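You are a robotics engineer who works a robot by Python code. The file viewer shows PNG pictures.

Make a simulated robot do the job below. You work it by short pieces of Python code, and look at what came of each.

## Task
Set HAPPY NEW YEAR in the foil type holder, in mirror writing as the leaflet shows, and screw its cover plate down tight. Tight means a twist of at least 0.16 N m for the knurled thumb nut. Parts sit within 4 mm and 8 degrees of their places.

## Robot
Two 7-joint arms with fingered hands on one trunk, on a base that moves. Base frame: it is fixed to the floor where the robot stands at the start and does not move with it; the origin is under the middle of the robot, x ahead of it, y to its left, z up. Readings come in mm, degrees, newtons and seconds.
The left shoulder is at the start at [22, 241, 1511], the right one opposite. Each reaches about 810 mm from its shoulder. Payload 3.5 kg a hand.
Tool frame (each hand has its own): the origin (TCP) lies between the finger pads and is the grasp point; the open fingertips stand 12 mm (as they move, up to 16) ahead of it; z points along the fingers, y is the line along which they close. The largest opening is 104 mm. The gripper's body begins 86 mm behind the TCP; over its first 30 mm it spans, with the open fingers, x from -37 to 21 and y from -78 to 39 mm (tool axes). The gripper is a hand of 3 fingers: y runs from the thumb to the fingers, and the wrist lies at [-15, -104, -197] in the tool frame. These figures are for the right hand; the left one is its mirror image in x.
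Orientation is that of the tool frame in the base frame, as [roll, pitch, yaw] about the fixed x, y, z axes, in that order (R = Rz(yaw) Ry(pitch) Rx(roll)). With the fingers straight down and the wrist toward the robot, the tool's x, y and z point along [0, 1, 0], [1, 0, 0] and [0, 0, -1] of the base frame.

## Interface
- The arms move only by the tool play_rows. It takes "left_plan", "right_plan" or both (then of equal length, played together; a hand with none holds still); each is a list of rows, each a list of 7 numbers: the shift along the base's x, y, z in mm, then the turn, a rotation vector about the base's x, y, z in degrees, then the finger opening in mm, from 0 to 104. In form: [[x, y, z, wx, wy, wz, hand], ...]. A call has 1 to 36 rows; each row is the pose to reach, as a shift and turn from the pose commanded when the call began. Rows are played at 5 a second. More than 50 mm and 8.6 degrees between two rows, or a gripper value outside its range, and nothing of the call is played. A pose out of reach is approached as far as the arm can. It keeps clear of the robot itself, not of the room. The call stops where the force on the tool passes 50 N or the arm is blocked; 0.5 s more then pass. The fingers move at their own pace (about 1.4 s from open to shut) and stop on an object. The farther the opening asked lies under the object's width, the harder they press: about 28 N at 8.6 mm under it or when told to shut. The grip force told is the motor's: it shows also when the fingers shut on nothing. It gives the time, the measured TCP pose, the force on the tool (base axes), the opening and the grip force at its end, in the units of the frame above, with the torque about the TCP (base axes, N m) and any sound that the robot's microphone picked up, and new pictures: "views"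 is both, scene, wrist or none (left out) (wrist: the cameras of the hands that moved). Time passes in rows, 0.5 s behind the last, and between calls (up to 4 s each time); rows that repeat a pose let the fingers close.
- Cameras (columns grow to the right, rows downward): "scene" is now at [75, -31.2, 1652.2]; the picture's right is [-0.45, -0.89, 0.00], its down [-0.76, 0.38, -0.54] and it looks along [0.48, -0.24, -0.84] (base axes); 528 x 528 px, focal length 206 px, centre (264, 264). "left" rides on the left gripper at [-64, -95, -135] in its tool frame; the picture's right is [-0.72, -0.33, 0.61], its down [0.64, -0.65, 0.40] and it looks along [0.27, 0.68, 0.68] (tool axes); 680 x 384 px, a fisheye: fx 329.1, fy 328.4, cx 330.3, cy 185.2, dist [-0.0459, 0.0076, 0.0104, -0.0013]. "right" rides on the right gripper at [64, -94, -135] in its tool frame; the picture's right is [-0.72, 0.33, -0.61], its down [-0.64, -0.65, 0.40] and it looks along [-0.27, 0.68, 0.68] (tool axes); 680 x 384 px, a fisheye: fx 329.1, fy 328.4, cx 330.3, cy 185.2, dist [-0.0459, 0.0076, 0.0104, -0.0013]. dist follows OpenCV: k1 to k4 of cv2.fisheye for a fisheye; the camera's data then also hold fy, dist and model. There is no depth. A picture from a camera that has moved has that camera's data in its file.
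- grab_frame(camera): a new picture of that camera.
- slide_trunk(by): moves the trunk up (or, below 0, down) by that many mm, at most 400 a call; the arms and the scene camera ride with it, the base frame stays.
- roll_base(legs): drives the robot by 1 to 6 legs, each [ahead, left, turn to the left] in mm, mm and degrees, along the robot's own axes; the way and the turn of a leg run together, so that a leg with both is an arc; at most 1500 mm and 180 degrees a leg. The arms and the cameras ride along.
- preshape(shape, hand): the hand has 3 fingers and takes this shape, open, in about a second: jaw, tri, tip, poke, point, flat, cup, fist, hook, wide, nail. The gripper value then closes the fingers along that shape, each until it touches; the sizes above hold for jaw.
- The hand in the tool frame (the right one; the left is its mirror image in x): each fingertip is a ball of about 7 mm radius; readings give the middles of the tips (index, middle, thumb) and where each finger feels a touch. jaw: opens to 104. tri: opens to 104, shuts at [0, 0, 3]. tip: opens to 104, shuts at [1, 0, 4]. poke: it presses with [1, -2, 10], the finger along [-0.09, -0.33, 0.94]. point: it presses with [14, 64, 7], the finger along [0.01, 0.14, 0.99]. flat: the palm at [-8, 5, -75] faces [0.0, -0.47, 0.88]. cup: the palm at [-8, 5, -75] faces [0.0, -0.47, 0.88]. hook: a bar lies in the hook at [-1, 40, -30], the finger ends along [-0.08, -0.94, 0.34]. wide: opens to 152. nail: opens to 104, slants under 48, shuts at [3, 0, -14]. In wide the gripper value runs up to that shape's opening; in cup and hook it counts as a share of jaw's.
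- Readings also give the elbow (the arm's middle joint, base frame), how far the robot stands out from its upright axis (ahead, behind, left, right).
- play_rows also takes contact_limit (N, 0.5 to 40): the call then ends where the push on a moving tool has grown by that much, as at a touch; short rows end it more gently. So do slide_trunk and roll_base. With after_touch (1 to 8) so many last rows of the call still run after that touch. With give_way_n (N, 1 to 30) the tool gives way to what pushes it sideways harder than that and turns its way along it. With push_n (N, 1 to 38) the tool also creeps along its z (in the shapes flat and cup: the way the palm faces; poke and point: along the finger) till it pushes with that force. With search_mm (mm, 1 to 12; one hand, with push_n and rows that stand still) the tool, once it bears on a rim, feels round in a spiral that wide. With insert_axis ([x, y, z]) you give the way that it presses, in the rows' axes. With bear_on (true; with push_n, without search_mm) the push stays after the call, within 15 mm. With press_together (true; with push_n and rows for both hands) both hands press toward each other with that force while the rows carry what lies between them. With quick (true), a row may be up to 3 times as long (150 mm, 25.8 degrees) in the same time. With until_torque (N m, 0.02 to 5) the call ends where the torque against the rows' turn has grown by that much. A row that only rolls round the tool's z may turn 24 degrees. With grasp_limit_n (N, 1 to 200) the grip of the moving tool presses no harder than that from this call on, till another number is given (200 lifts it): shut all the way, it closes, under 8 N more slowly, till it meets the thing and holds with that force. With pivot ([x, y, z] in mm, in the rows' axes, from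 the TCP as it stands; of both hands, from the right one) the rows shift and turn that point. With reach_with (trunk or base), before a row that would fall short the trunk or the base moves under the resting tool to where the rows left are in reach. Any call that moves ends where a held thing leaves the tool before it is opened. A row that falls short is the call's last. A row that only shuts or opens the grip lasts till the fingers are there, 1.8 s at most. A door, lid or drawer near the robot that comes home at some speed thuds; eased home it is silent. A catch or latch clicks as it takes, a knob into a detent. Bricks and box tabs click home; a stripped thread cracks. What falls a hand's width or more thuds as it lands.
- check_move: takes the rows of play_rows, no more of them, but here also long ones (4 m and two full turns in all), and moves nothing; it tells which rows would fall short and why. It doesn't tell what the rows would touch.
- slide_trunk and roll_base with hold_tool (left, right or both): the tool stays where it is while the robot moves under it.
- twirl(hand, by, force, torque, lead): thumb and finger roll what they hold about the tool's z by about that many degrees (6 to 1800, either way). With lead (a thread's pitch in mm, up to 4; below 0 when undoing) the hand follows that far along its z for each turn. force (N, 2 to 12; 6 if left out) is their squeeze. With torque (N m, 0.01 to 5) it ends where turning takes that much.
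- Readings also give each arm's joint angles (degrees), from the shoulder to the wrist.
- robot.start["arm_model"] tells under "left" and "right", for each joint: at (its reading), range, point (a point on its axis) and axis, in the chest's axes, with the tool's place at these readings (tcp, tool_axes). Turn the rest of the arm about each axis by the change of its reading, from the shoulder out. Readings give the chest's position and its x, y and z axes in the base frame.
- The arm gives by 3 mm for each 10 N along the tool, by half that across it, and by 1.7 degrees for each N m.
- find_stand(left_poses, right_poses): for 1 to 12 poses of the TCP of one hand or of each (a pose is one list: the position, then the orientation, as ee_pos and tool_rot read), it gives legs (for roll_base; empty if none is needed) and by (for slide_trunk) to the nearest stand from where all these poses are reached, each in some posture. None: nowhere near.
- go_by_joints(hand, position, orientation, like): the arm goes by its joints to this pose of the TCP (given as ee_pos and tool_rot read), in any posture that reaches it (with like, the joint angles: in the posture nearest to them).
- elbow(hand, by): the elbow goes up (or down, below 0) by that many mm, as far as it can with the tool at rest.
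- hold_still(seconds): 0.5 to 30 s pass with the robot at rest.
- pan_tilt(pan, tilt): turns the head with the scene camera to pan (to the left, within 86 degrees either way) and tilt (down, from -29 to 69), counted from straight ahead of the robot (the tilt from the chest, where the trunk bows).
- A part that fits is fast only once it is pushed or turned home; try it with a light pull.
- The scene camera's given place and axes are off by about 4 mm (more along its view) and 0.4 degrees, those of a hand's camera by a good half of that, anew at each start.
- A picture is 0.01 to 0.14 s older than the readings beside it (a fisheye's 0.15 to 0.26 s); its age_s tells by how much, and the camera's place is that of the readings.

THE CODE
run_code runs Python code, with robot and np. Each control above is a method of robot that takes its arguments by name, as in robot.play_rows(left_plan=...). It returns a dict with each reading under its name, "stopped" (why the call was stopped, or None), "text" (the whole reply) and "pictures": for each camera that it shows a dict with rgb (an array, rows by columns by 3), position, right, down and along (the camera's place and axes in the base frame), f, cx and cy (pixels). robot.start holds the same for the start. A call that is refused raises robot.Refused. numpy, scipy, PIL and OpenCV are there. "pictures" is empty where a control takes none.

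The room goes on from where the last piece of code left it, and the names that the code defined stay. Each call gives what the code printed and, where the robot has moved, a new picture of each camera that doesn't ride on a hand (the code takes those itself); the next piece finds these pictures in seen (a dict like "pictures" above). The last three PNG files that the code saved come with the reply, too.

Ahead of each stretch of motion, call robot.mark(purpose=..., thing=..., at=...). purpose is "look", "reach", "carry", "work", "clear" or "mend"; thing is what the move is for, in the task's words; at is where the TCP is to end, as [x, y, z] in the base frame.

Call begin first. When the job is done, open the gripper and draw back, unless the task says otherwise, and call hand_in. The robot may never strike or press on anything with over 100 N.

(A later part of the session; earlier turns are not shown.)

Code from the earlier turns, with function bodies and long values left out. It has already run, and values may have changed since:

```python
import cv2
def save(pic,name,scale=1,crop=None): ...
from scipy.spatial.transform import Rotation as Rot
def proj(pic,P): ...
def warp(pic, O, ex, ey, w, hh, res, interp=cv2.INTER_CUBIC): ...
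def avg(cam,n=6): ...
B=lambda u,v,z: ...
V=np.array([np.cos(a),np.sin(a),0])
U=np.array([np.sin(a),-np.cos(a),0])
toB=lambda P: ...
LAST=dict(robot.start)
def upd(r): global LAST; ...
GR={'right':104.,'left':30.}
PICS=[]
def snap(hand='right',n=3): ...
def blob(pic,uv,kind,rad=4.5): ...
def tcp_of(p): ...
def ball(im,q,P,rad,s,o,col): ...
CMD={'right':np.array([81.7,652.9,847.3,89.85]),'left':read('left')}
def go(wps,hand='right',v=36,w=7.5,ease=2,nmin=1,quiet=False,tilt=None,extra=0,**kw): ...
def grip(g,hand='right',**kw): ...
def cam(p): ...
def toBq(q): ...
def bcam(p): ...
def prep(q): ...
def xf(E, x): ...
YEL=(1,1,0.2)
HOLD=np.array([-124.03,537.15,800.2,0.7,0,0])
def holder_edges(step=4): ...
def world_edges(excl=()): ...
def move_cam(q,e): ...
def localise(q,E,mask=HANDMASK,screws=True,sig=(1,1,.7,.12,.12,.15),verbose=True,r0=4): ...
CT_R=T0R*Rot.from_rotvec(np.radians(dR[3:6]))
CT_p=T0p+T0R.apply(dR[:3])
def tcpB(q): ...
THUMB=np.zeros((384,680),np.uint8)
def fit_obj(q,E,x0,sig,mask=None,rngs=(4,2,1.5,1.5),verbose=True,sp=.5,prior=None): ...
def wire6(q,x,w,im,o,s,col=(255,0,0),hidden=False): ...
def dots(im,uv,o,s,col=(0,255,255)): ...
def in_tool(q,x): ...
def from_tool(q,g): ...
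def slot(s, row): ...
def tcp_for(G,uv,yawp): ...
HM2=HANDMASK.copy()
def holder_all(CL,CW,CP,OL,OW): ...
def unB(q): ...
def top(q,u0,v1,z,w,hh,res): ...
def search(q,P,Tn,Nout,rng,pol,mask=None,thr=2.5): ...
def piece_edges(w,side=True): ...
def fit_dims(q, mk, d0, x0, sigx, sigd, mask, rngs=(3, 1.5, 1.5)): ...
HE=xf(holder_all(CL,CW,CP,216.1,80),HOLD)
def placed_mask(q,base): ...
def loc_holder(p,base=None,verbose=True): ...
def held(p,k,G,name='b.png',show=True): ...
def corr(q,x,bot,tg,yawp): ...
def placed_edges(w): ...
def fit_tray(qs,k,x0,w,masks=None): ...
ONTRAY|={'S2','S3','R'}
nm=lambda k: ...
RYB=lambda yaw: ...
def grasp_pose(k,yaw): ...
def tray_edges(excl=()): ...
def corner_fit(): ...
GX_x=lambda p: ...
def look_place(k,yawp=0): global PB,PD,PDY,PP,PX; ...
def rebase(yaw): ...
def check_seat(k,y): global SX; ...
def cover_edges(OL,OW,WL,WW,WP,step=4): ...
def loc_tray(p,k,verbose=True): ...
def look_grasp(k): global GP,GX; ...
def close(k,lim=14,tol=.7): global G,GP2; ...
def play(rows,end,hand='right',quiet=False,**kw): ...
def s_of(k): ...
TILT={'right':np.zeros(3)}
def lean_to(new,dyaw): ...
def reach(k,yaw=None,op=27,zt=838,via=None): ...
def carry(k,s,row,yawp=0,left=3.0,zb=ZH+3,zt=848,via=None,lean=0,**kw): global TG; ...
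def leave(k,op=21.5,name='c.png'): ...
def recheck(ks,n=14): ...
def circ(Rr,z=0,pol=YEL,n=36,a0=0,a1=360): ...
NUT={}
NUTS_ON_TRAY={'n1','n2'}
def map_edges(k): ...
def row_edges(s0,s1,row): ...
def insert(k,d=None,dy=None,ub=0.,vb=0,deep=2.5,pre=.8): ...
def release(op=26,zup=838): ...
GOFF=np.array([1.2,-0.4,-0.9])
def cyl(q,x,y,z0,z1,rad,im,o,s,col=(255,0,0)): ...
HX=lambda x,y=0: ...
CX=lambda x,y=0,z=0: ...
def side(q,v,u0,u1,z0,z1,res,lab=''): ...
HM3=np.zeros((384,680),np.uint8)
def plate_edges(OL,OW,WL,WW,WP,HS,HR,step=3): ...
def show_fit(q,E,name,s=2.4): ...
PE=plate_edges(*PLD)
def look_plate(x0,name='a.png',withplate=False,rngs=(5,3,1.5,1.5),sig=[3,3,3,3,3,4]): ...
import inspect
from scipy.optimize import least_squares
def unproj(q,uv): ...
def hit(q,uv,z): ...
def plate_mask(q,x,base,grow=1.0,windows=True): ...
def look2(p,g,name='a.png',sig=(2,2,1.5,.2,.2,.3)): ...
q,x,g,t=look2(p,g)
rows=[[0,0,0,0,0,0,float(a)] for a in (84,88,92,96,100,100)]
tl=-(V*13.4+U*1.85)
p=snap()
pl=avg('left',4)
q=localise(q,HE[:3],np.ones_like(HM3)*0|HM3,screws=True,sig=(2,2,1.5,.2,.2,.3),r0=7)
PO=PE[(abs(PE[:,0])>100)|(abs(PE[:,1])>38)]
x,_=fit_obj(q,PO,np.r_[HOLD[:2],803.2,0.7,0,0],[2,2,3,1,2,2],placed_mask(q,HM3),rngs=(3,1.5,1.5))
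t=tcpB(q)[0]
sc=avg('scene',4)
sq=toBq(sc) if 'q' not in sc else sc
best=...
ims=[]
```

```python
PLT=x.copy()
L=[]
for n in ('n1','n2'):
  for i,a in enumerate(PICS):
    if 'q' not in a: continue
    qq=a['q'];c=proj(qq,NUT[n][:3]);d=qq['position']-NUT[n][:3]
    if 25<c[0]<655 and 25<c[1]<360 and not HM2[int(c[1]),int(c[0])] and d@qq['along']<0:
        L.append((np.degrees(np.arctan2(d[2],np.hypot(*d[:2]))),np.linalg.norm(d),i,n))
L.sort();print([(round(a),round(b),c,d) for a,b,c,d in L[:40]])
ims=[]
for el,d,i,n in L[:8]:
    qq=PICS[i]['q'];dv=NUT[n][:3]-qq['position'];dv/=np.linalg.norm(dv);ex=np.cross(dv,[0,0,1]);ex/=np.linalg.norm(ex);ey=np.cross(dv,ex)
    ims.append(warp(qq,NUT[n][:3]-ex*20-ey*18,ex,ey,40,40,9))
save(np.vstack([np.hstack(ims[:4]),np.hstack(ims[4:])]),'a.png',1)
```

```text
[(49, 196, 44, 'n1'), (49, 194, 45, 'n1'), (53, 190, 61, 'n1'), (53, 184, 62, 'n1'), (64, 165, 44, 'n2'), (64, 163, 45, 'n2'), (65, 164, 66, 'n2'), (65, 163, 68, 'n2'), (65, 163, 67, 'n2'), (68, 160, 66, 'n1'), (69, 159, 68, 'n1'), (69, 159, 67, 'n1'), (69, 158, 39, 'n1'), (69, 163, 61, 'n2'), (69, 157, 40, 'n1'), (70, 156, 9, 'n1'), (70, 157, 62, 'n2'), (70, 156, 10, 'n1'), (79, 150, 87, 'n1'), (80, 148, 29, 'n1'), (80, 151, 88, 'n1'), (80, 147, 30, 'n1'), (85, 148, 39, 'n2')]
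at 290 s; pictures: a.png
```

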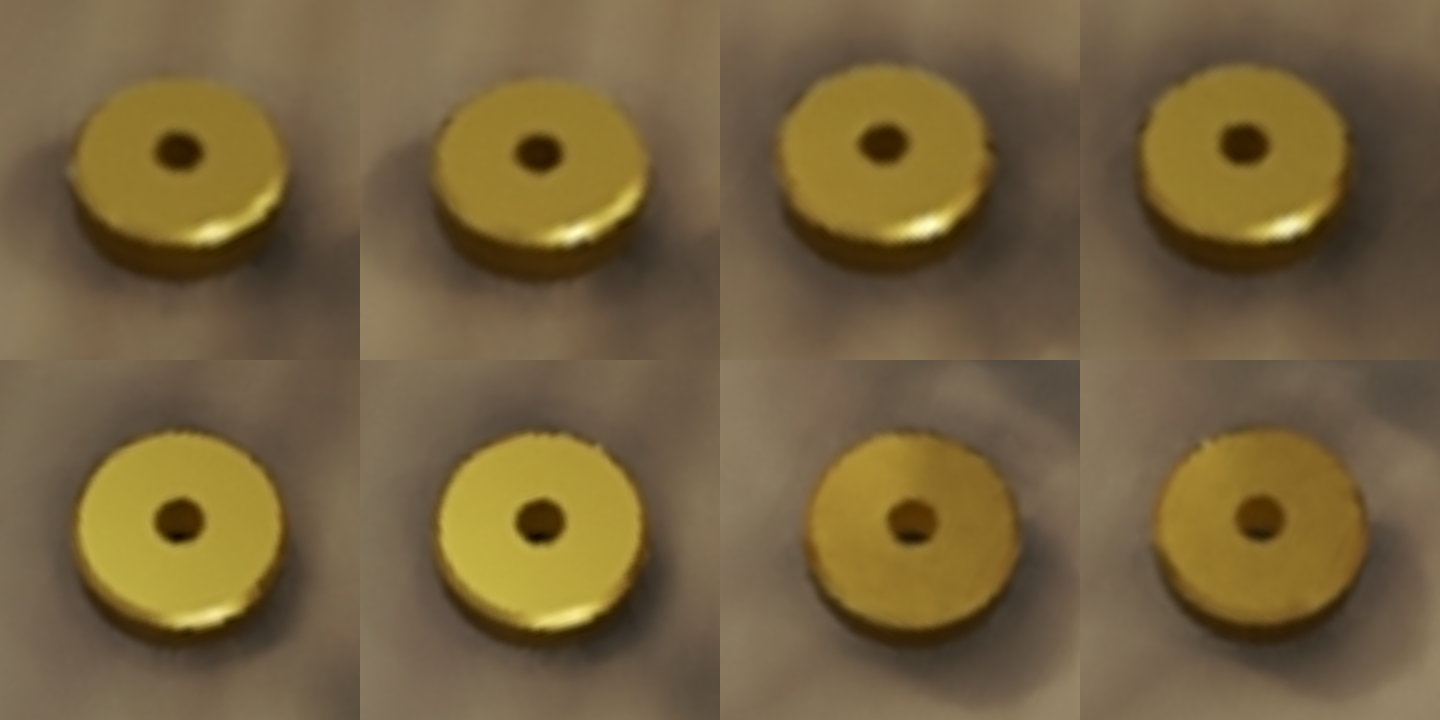

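```python
for n in ('n1','n2'):
    obs=[]
    for el,d,i,m in L:
        if m!=n: continue
        qq=PICS[i]['q'];c=proj(qq,NUT[n][:3]+[0,0,.8]);b=blob(qq,c,'d',1500/d+2);obs.append((qq,b))
    s=least_squares(lambda y:np.concatenate([proj(a,y)-b for a,b in obs])/.4,NUT[n][:3],loss='soft_l1')
    print(n,s.x,len(obs),np.median(abs(s.fun))*.4,np.sqrt(np.diag(np.linalg.inv(s.jac.T@s.jac))))
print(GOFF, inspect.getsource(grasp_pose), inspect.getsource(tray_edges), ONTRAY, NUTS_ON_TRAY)
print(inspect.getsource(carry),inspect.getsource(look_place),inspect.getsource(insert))
```

```text
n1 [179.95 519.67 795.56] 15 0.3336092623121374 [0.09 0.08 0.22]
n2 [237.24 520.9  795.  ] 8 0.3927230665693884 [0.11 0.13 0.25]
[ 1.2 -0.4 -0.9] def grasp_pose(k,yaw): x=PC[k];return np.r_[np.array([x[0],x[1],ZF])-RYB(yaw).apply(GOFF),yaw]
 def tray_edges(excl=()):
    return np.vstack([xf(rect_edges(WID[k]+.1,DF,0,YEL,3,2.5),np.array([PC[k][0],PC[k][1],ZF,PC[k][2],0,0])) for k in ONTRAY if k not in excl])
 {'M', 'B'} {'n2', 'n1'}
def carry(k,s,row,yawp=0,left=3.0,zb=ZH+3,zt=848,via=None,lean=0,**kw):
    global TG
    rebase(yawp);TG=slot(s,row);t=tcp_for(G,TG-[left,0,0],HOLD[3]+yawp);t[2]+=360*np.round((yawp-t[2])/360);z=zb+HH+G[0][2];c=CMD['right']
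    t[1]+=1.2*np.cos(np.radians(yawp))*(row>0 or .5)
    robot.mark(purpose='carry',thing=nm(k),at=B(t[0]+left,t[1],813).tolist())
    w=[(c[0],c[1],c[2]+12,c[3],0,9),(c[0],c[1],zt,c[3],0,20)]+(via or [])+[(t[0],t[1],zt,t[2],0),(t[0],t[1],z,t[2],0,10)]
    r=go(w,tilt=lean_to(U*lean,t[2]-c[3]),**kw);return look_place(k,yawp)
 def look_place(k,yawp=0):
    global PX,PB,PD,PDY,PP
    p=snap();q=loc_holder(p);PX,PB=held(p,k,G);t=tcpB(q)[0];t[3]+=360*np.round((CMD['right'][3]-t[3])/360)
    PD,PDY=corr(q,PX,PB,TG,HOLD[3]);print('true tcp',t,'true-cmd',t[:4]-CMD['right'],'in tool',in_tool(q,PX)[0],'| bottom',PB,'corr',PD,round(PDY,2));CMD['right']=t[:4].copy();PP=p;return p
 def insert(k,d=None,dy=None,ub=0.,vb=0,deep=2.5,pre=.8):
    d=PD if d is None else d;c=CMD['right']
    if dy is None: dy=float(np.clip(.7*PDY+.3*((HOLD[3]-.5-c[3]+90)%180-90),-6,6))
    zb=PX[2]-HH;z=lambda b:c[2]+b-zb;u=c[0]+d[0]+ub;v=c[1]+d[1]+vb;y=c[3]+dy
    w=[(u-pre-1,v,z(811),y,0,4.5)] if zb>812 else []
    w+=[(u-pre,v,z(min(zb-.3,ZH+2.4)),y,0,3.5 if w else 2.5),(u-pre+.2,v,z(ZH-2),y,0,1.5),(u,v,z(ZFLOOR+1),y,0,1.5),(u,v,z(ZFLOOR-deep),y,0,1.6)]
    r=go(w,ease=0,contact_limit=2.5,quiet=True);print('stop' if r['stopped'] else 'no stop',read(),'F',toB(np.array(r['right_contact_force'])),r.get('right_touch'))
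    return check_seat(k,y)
at 290 s; pictures: none, as the robot has not moved
```

```python
NUT['n1'][:3]=[180.0,519.7,795.2];NUT['n2'][:3]=[237.2,520.9,795.1]
for n in NUT: NUT[n][6]=11.2
CMD['right']=t[:4].copy()
def reach_nut(n,zt=846,via=None,zend=803):
    c=CMD['right'];gp=NUT[n][:3]-RYB(0).apply([1.2,-.4,0])
    robot.mark(purpose='reach',thing='thumb nut',at=[float(a) for a in B(gp[0],gp[1],798)])
    return gp,(via or [])+[(gp[0]-14,gp[1],zt-10,0,38),(gp[0],gp[1],818,0,38,16),(gp[0],gp[1],zend,0,38,9)]
gp,w=reach_nut('n1',via=[(20,530,848,0,55)])
r=upd(robot.preshape(shape='tip',hand='right'));GR['right']=104;print(r['right_grip_width'],r['right_fingertips'])
r=go(w,tilt=-(U*.4))
p=snap();q=loc_tray(p,'n1');t=tcpB(q)[0];print(t,r['right_fingertips'])
save(p['rgb'],'b.png',2)
```

```text
98.3 [[0.9, 57.6, 3.2], [-8.4, -3.2, -45.5], [-0.3, -59.2, 1.8]]
13 rows t 293.7 stop None | cmd [181.2 520.1 803.    0. ] read [182.53 520.7  802.5   -0.5 ] rp [179.9, -0.1] F [-0.1 -0.1  0.1] T [-0.04  0.04  0.01] w 38.4 g 0.0
loc e [ 0.27  0.94  1.18 -0.04  0.19  0.3 ] n 35 3 med px 0.30 sd [0.78 0.52 0.74 0.17 0.17 0.13]
[182.01 519.7  803.08  -0.24   0.22   0.25] [[0.5, 25.5, 4.3], [-8.8, -3.2, -47.3], [0.2, -26.0, 3.0]]
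at 294 s; pictures: scene, b.png
```

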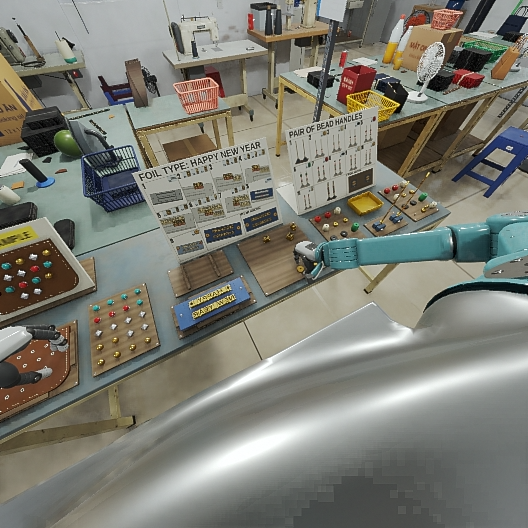

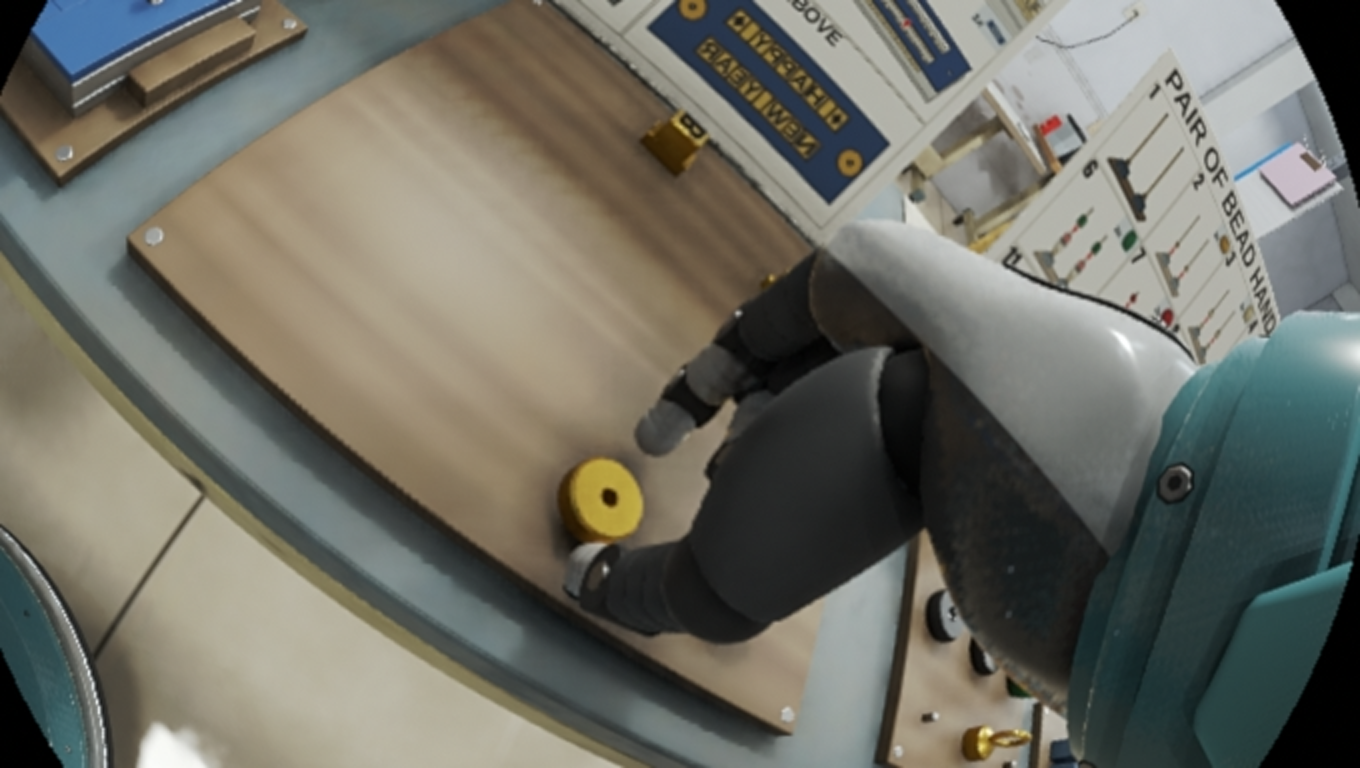

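```python
def nut_edges(q,x,Rr=12,H=8,ch=1.0,Rh=2.75):
    # edges in the nut's own frame (origin: middle of the top face) that show from q
    Rm=Rot.from_euler('ZXY',x[3:6],degrees=True);d=Rm.inv().apply(q['position']-x[:3]);a=np.degrees(np.arctan2(d[1],d[0]))
    o=np.zeros(3)
    hole=circ(Rh,0,-np.array([1,1,0.])/1.414,16)
    far=circ(Rr-.45,-.25,YEL,16,a+105,a+255)
    near=circ(Rr-ch*.8,-.1,np.array([1,1,0.])/1.414,12,a-60,a+60)
    bot=circ(Rr-.3,-H+.4,o,12,a-70,a+70)
    return hole,far,near,bot
def nut_view(q,x,name='a.png',s=9,extra=None):
    c=proj(q,x[:3]);x0,y0=int(c[0])-45,int(c[1])-45
    im=cv2.resize(q['rgb'][y0:y0+90,x0:x0+90],None,fx=s,fy=s,interpolation=cv2.INTER_CUBIC);im0=im.copy()
    P=xf(np.vstack(nut_edges(q,x)),x)[:,:3]
    for pts,col in ((P,(255,0,0)),(extra,(0,255,0))):
        if pts is None: continue
        for a in (proj(q,pts)-[x0,y0]+.5)*s-.5: cv2.circle(im,(int(a[0]*16),int(a[1]*16)),30,col,-1,cv2.LINE_AA,4)
    save(np.hstack([im,im0]),name)
x0=NUT['n1'][:6].copy()
ho,fa,ne,bo=nut_edges(q,x0)
x,_=fit_obj(q,np.vstack([ho,fa,ne]),x0,[3,3,.01,.01,.01,.01],None,rngs=(3,1.5,1.5))
print(in_tool(q,x)[0])
tt,Rr=tcpB(q);tips=np.array(LAST['right_fingertips'])[[0,2]]
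def ballring(q,C,R=7):
    d=C-q['position'];d/=np.linalg.norm(d);a=np.cross(d,[0,0,1]);a/=np.linalg.norm(a);b=np.cross(d,a);th=np.linspace(0,2*np.pi,24)[:,None];return C+R*(a*np.cos(th)+b*np.sin(th))
nut_view(q,x,extra=np.vstack([ballring(q,tt[:3]+Rr.apply(a+[.8,0,0])) for a in tips]))
```

```text
fit [180.92 519.23 795.2    0.    -0.     0.  ] n 41 / 44 med px 0.25 sd [0.08 0.08 0.01 0.01 0.01 0.01]
[ 1.05 -0.5   7.88]
at 294 s; pictures: a.png
```

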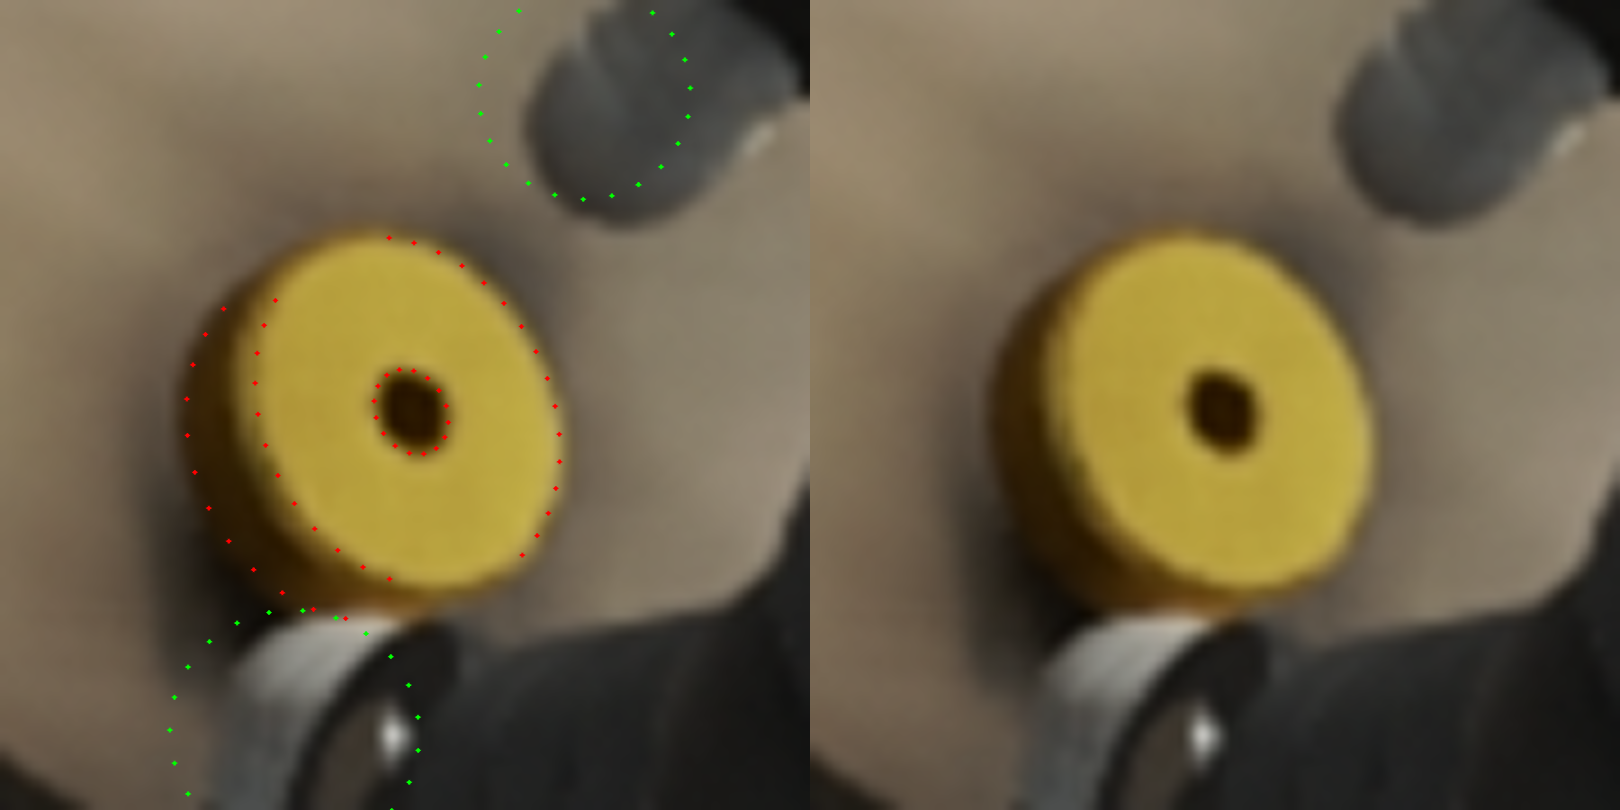

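```python
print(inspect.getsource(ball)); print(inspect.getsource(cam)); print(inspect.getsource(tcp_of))
print(CT_p, CT_R.as_matrix())
pp=PICS[-1];Rt_=Rot.from_euler('xyz',LAST['right_tool_rot'],degrees=True)
print('nominal cam in tool',Rt_.inv().apply(np.array(pp['position'])-np.array(LAST['right_ee_pos'])), Rt_.inv().apply(np.array([pp['right'],pp['down'],pp['along']])).T)
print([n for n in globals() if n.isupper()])
for i,a in enumerate(PICS[::4]): print(i*4,a['tips'][0],a['tips'][2],end=' | ')
```

```text
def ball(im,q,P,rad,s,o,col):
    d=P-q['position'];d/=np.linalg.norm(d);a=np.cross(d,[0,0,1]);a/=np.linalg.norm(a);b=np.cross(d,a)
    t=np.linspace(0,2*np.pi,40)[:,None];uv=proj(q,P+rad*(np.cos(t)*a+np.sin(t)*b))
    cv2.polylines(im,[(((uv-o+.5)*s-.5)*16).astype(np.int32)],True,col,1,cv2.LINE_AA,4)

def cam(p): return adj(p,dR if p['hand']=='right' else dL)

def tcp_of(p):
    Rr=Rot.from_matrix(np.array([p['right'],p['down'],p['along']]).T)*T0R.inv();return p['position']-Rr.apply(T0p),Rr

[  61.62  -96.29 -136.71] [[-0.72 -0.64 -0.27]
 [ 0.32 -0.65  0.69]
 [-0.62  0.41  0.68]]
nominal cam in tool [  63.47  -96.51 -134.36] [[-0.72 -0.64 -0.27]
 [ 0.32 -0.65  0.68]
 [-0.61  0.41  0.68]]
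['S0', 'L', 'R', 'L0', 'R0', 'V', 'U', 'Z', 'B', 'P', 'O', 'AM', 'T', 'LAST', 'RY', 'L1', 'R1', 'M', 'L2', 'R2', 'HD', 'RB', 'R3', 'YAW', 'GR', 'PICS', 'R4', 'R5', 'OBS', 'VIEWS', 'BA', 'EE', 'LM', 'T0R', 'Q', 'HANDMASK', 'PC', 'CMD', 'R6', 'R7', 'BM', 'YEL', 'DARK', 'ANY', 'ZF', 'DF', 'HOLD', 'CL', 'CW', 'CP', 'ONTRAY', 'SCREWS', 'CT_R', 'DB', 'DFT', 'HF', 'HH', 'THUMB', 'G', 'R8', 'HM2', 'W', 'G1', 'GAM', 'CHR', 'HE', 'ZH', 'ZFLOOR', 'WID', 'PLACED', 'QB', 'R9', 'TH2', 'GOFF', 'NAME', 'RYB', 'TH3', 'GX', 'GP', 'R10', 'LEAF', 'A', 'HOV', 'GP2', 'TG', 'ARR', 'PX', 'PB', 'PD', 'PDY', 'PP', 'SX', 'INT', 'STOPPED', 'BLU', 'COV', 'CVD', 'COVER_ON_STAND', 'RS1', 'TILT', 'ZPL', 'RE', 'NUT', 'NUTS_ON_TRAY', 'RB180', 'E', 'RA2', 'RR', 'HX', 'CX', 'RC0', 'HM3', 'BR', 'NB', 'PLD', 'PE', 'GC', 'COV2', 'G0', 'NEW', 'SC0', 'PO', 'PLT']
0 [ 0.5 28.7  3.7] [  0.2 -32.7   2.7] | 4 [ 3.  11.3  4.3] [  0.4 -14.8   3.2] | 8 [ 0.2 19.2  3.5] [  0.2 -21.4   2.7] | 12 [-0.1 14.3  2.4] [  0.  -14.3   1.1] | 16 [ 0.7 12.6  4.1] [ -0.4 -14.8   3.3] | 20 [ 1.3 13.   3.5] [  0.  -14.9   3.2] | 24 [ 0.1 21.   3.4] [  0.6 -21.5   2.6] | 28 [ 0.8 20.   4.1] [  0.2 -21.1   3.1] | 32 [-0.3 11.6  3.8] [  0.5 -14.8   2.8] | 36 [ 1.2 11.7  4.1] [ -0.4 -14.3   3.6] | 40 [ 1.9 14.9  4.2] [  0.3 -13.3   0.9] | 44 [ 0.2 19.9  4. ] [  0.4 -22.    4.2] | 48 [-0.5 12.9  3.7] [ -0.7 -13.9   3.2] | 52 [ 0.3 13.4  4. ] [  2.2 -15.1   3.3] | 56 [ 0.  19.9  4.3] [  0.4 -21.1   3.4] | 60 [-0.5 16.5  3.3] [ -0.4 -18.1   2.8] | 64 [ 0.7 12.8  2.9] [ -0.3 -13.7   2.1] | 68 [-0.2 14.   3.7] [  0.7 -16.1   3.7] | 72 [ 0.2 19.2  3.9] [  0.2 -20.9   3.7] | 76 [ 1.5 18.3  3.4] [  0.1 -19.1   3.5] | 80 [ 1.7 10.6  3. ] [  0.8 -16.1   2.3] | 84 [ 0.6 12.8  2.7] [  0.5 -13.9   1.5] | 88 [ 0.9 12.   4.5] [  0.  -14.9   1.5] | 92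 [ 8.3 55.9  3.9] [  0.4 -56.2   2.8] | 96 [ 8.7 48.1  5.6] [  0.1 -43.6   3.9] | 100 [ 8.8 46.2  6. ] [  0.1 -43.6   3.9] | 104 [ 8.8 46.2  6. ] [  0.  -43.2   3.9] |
at 294 s; pictures: none, as the robot has not moved
```

```python
def tipview(a,offs,s=7,box=(270,170,390,320)):
    q=a['q'];tt,Rr=tcpB(q);x0,y0,x1,y1=box
    im=cv2.resize(q['rgb'][y0:y1,x0:x1],None,fx=s,fy=s,interpolation=cv2.INTER_CUBIC)
    im=np.clip((im/255.)**.7*255,0,255).astype(np.uint8)
    for o,col in offs:
        for k in(0,2): ball(im,q,tt[:3]+Rr.apply(a['tips'][k]+o),7,s,np.array([x0,y0]),col)
    return im
offs=[((0.8,0,0),(0,255,0)),((-2.2,0,0),(255,0,0))]
print([(i,PICS[i]['tips'][0].tolist()) for i in (10,12,13,14,15,16,17,18)])
save(np.hstack([tipview(PICS[i],offs,5) for i in (len(PICS)-1,12,16)]),'a.png')
save(np.hstack([tipview(PICS[i],offs,5) for i in (24,48,52)]),'b.png')
```

```text
[(10, [1.5, 13.1, 2.7]), (12, [-0.1, 14.3, 2.4]), (13, [-0.3, 20.0, 4.1]), (14, [-0.3, 20.0, 4.1]), (15, [0.7, 12.6, 4.1]), (16, [0.7, 12.6, 4.1]), (17, [0.7, 12.6, 4.1]), (18, [-0.1, 19.4, 4.7])]
at 294 s; pictures: a.png, b.png
```

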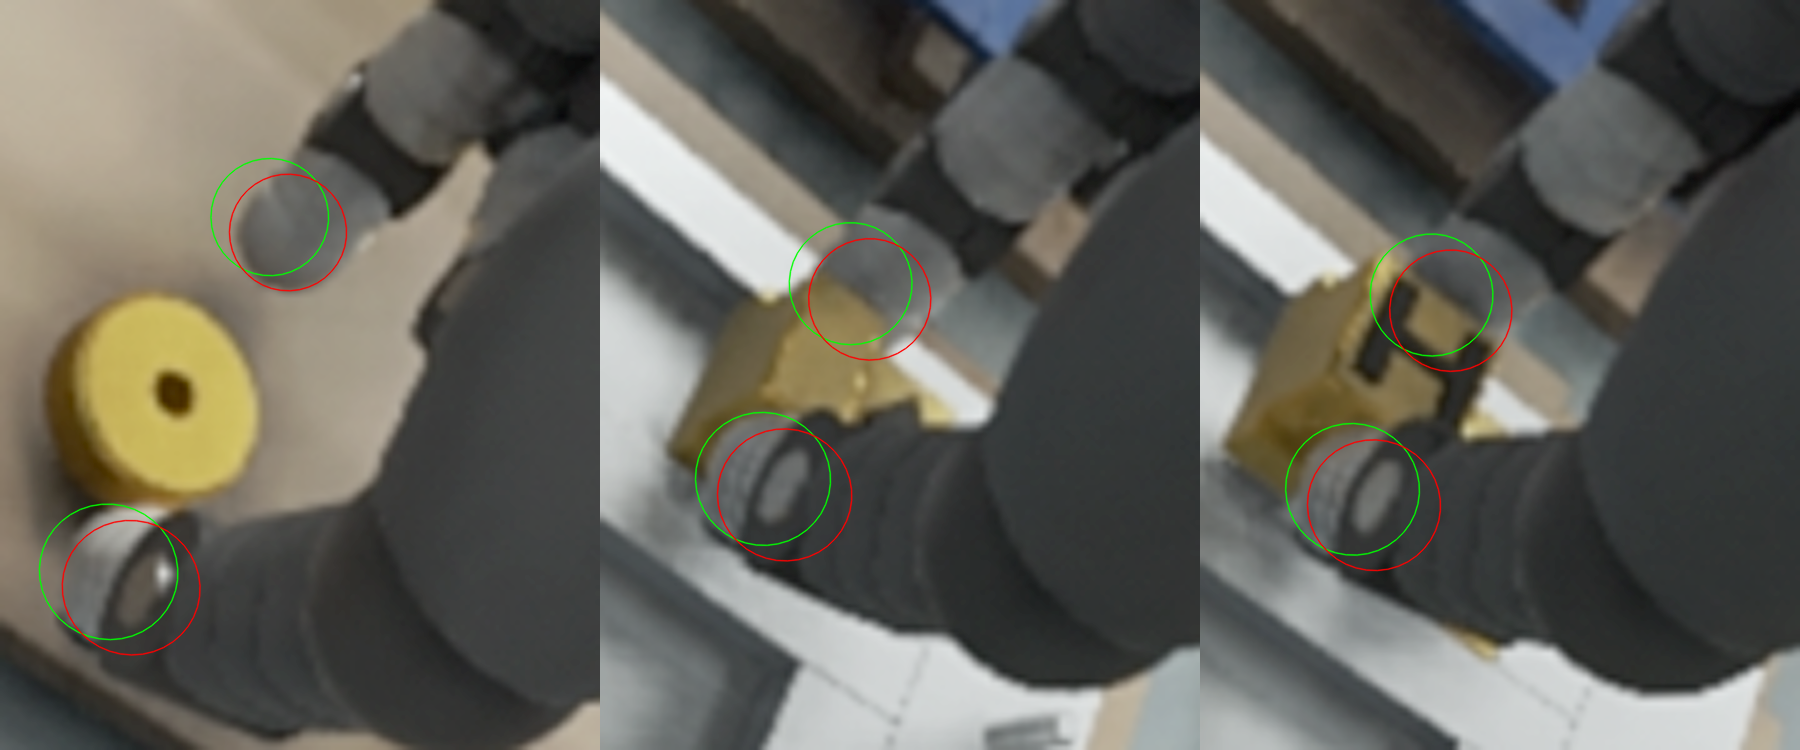

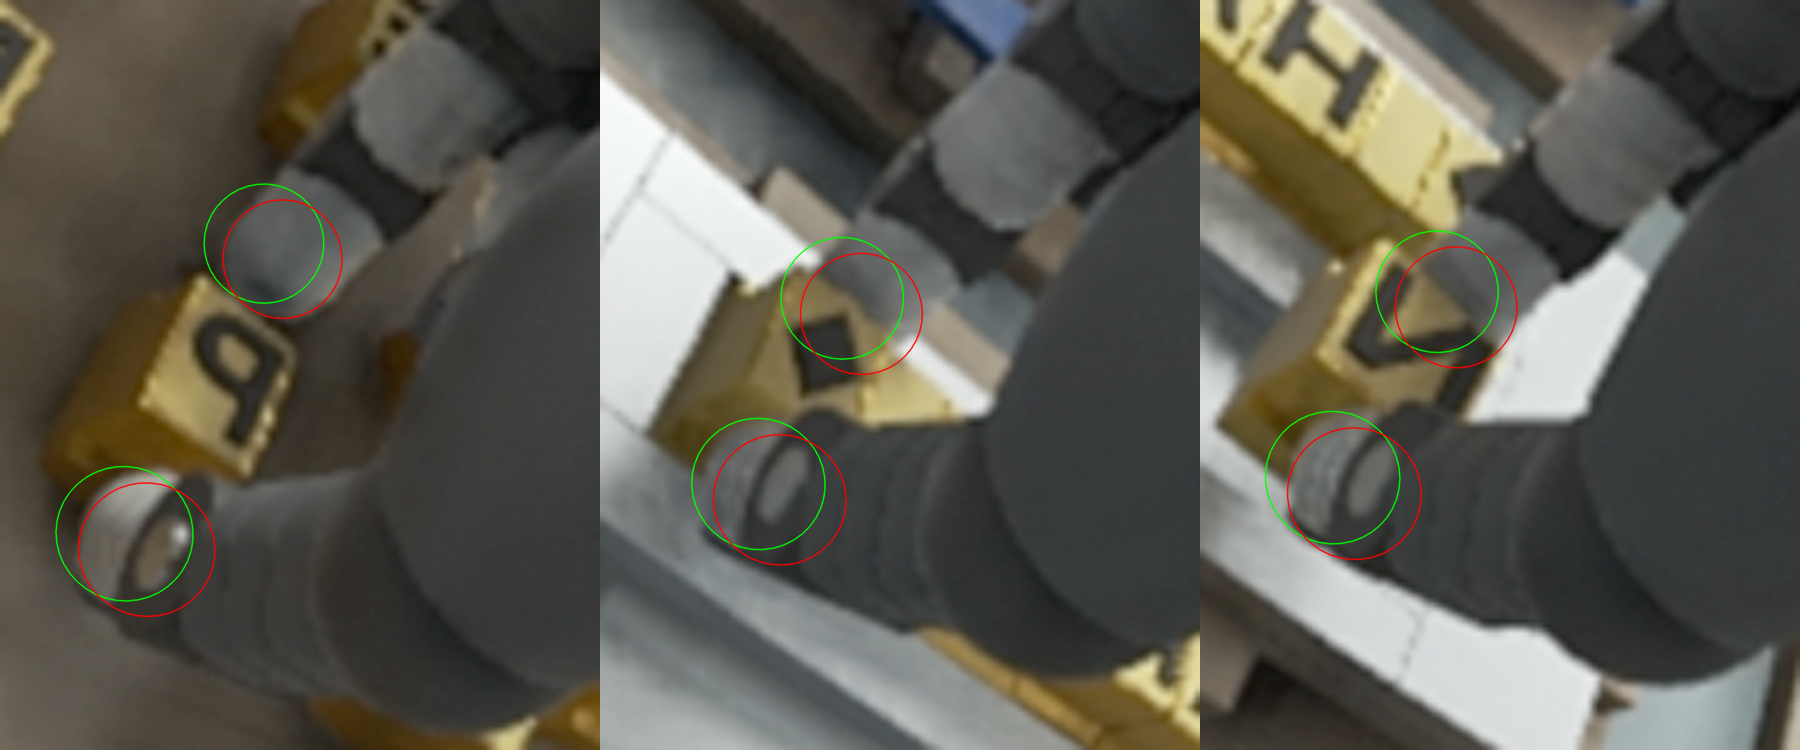

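```python
NOFF=np.array([-0.7,-0.4])
gi=in_tool(q,x)[0];CMD['right']=t[:4].copy()
d=RYB(0).apply([gi[0]-NOFF[0],gi[1]-NOFF[1],0])
r=go([(t[0]+d[0],t[1]+d[1],t[2]-2.5,t[3],34,2.5),(t[0]+d[0],t[1]+d[1],t[2]-8,t[3],33,1.4)],ease=0,contact_limit=2.0)
r=grip(0,grasp_limit_n=8)
if r['right_grasp_force']<5: r=grip(0)
p=snap();q=loc_tray(p,'n1');t=tcpB(q)[0];print(t,r['right_fingertips'])
ho,fa,ne,bo=nut_edges(q,x)
x,_=fit_obj(q,np.vstack([ho,fa,ne]),x,[3,3,.01,.01,.01,.01],THUMB,rngs=(3,1.5,1.5));print(in_tool(q,x)[0]);nut_view(q,x)
```

```text
6 rows t 295.1 stop stopped in row 4 (right hand): the force on the tool changed by as much as was asked; the commanded pose now lies on the row's line, as far along as the tool got | cmd [180.46 520.69 800.6   -0.6 ] read [180.46 520.69 800.6   -0.6 ] rp [179.8, -0.1] F [-0.6 -0.4  1.1] T [0.04 0.01 0.03] w 33.4 g 0.1 right_touch: [[3.4, 25.5, 12.8], -, -]
1 rows t 295.8 stop None | cmd [180.46 520.69 800.6   -0.6 ] read [180.27 521.15 801.1   -0.5 ] rp [179.8, -0.1] F [-0.7  0.7  2.1] T [ 0.02 -0.   -0.01] w 17.5 g 2.7 right_touch: [[1.6, 17.1, 10.1], -, [1.1, -12.0, 4.6]]
1 rows t 296.6 stop None | cmd [180.46 520.69 800.6   -0.6 ] read [180.57 520.95 800.5   -0.5 ] rp [179.9, -0.1] F [ 0.1 -0.4  0.7] T [-0.04  0.04  0.04] w 20.2 g 3.3 right_touch: [[1.1, 11.9, 5.4], -, [0.8, -13.8, 3.4]]
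loc e [ 1.59  2.62 -0.84 -0.15  0.34  0.36] n 31 2 med px 0.16 sd [0.85 0.49 0.81 0.19 0.21 0.12]
[180.61 520.77 798.98  -0.12   0.16   0.41] [[1.8, 16.1, 4.2], [-9.5, -4.4, -51.6], [-0.7, -17.8, 3.6]]
fit [180.7  520.63 795.2    0.    -0.     0.  ] n 30 / 44 med px 0.16 sd [0.1  0.1  0.01 0.01 0.01 0.01]
[-0.12 -0.15  3.78]
at 297 s; pictures: scene, a.png
```

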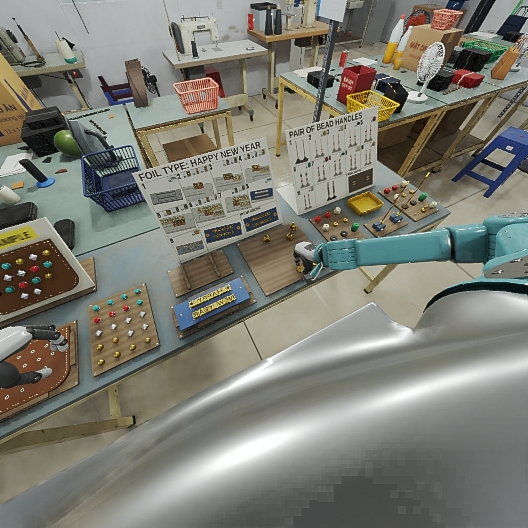

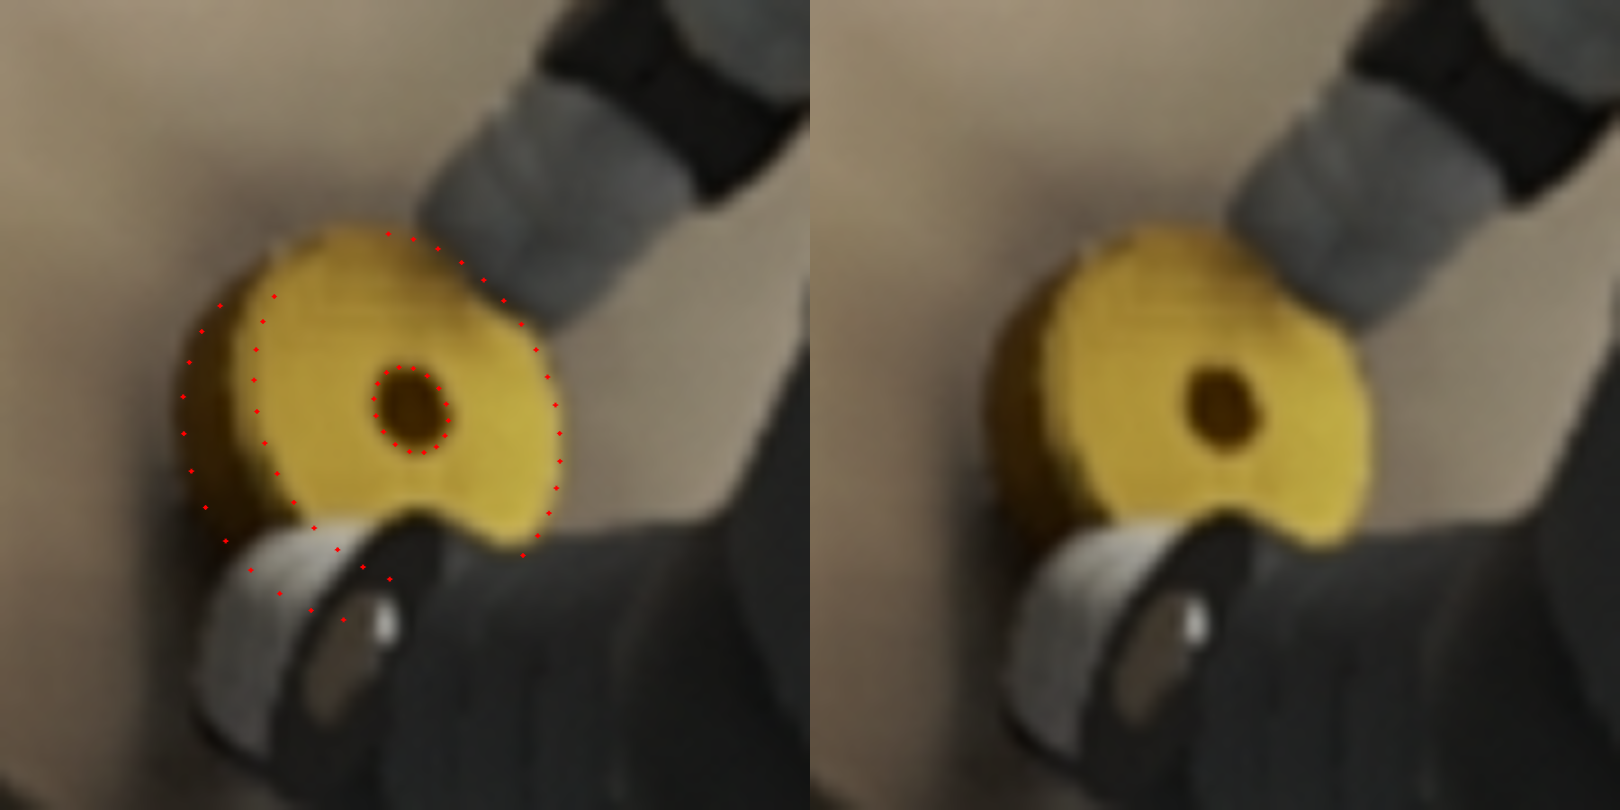

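```python
CMD['right']=t[:4].copy();NUTS_ON_TRAY.discard('n1')
ST={'L':HX(-94.2),'R':HX(94.2)}
robot.mark(purpose='carry',thing='thumb nut',at=[float(a) for a in B(ST['L'][0],ST['L'][1],820)])
r=go([(t[0],t[1],t[2]+7,t[3],0,2.4)],ease=1,extra=1)
p=snap();q=loc_tray(p,'n1');t=tcpB(q)[0];print(t,r['right_fingertips'])
def fit_nut(q,g,sig=[2,2,1.5,.01,3,3],verbose=True):
    x=from_tool(q,g);x[3]=0
    ho,fa,ne,bo=nut_edges(q,x);fa=circ(11.75,-.25,YEL,24,-40,170)
    x,_=fit_obj(q,np.vstack([ho,ho,fa,bo]),x,sig,THUMB,rngs=(3,1.5,1.5),verbose=verbose);return x,in_tool(q,x)
gN=(np.array([-.12,-.15,3.8]),RYB(0).inv())
x,gN1=fit_nut(q,gN);print(gN1[0]);nut_view(q,x)
```

```text
5 rows t 298.1 stop None | cmd [180.61 520.77 805.98  -0.12] read [182.81 521.05 808.2   -0.6 ] rp [179.9, -0.1] F [ 0.7 -0.1  1.3] T [-0.02 -0.01 -0.02] w 13.8 g 4.8 right_touch: [[2.3, 5.9, 5.5], -, [2.5, -16.2, 11.2]]
loc e [ 0.28  1.04  0.3  -0.05  0.09  0.3 ] n 40 3 med px 0.29 sd [0.82 0.56 0.64 0.15 0.16 0.13]
[180.61 520.31 807.05  -0.3    0.21   0.08] [[0.6, 11.5, 3.8], [-7.8, -2.8, -54.1], [0.4, -14.3, 1.5]]
fit [180.14 519.55 802.18   0.     0.74 -11.52] n 17 / 68 med px 0.49 sd [0.68 1.03 1.61 0.01 2.88 3.43]
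[ 0.46 -0.78  4.87]
at 298 s; pictures: scene, a.png
```

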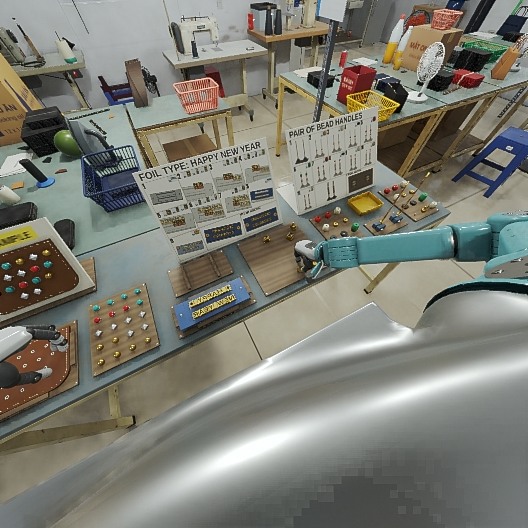

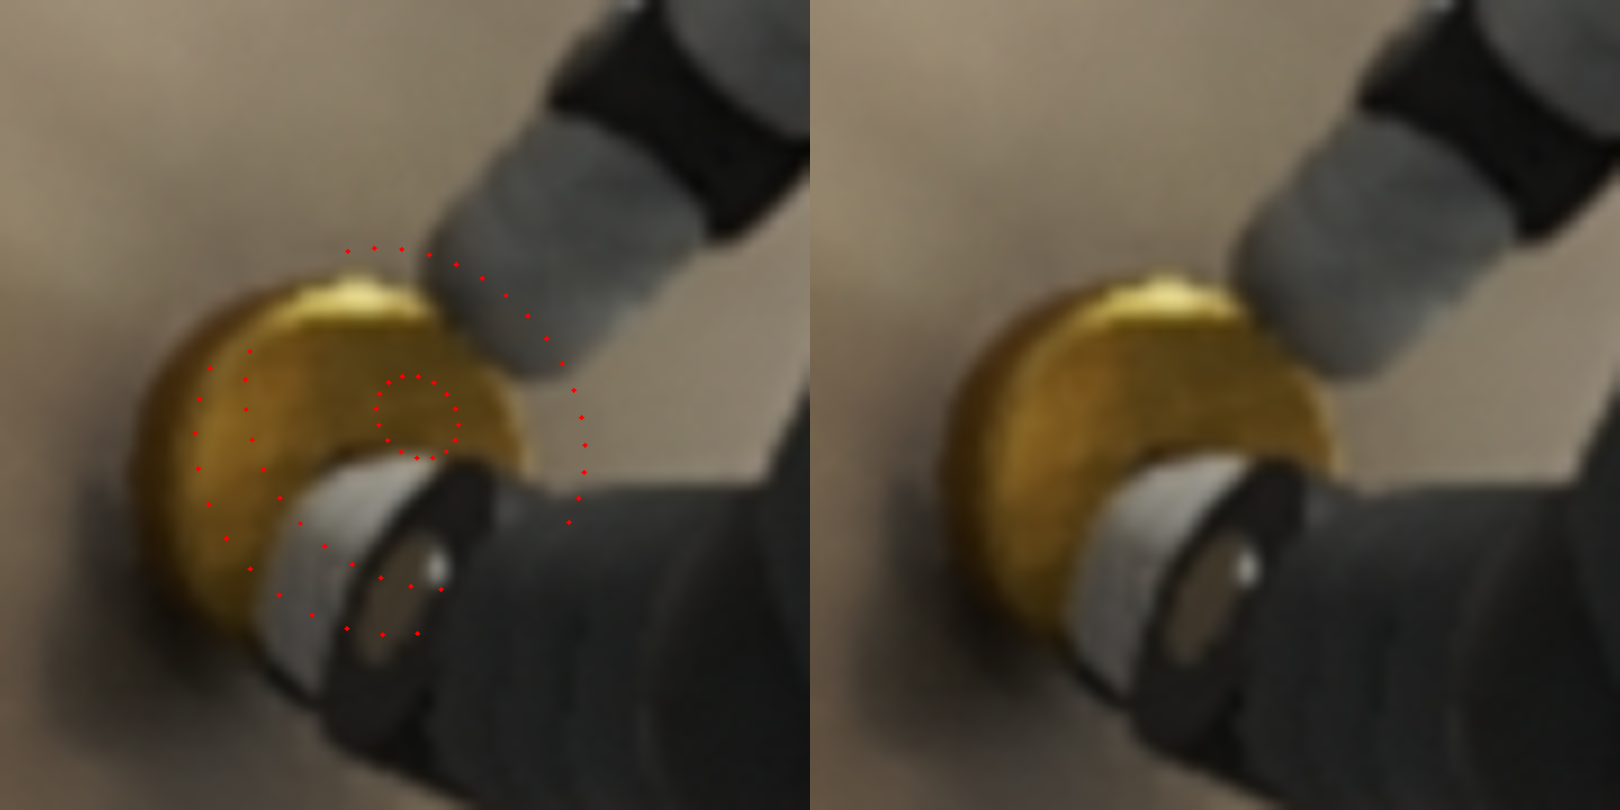

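```python
CMD['right']=t[:4].copy()
robot.mark(purpose='mend',thing='thumb nut',at=[float(a) for a in B(t[0],t[1],804)])
rows=[[0,0,-1.5,0,0,0,17.],[0,0,-3,0,0,0,22.],[0,0,-3.5,0,0,0,28.],[0,0,-3.5,0,0,0,36.]]
r=play(rows,[t[0],t[1],t[2]-3.5,t[3],36])
r=upd(robot.preshape(shape='nail',hand='right'));GR['right']=r['right_grip_width'];print(r['right_grip_width'],r['right_fingertips'],r['stopped'],toB(np.array(r['right_contact_force'])))
p=snap();q=loc_tray(p,'n1');t=tcpB(q)[0];print(t)
save(p['rgb'],'b.png',2)
```

```text
4 rows t 300.1 stop None | cmd [180.61 520.31 803.55  -0.3 ] read [181.2 521.  804.3  -0.5] rp [179.9, -0.1] F [0.2 0.3 0.2] T [-0.02  0.02  0.01] w 35.3 g 0.1
89.7 [[-0.2, 57.1, 2.2], [-8.8, -3.4, -47.7], [1.1, -57.9, 1.6]] None [-0.17  0.14  0.6 ]
loc e [-0.05  0.86  0.16 -0.11  0.11  0.43] n 37 3 med px 0.31 sd [0.73 0.5  0.66 0.16 0.15 0.12]
[180.09 520.37 802.71  -0.22   0.21   0.17]
at 303 s; pictures: scene, b.png
```

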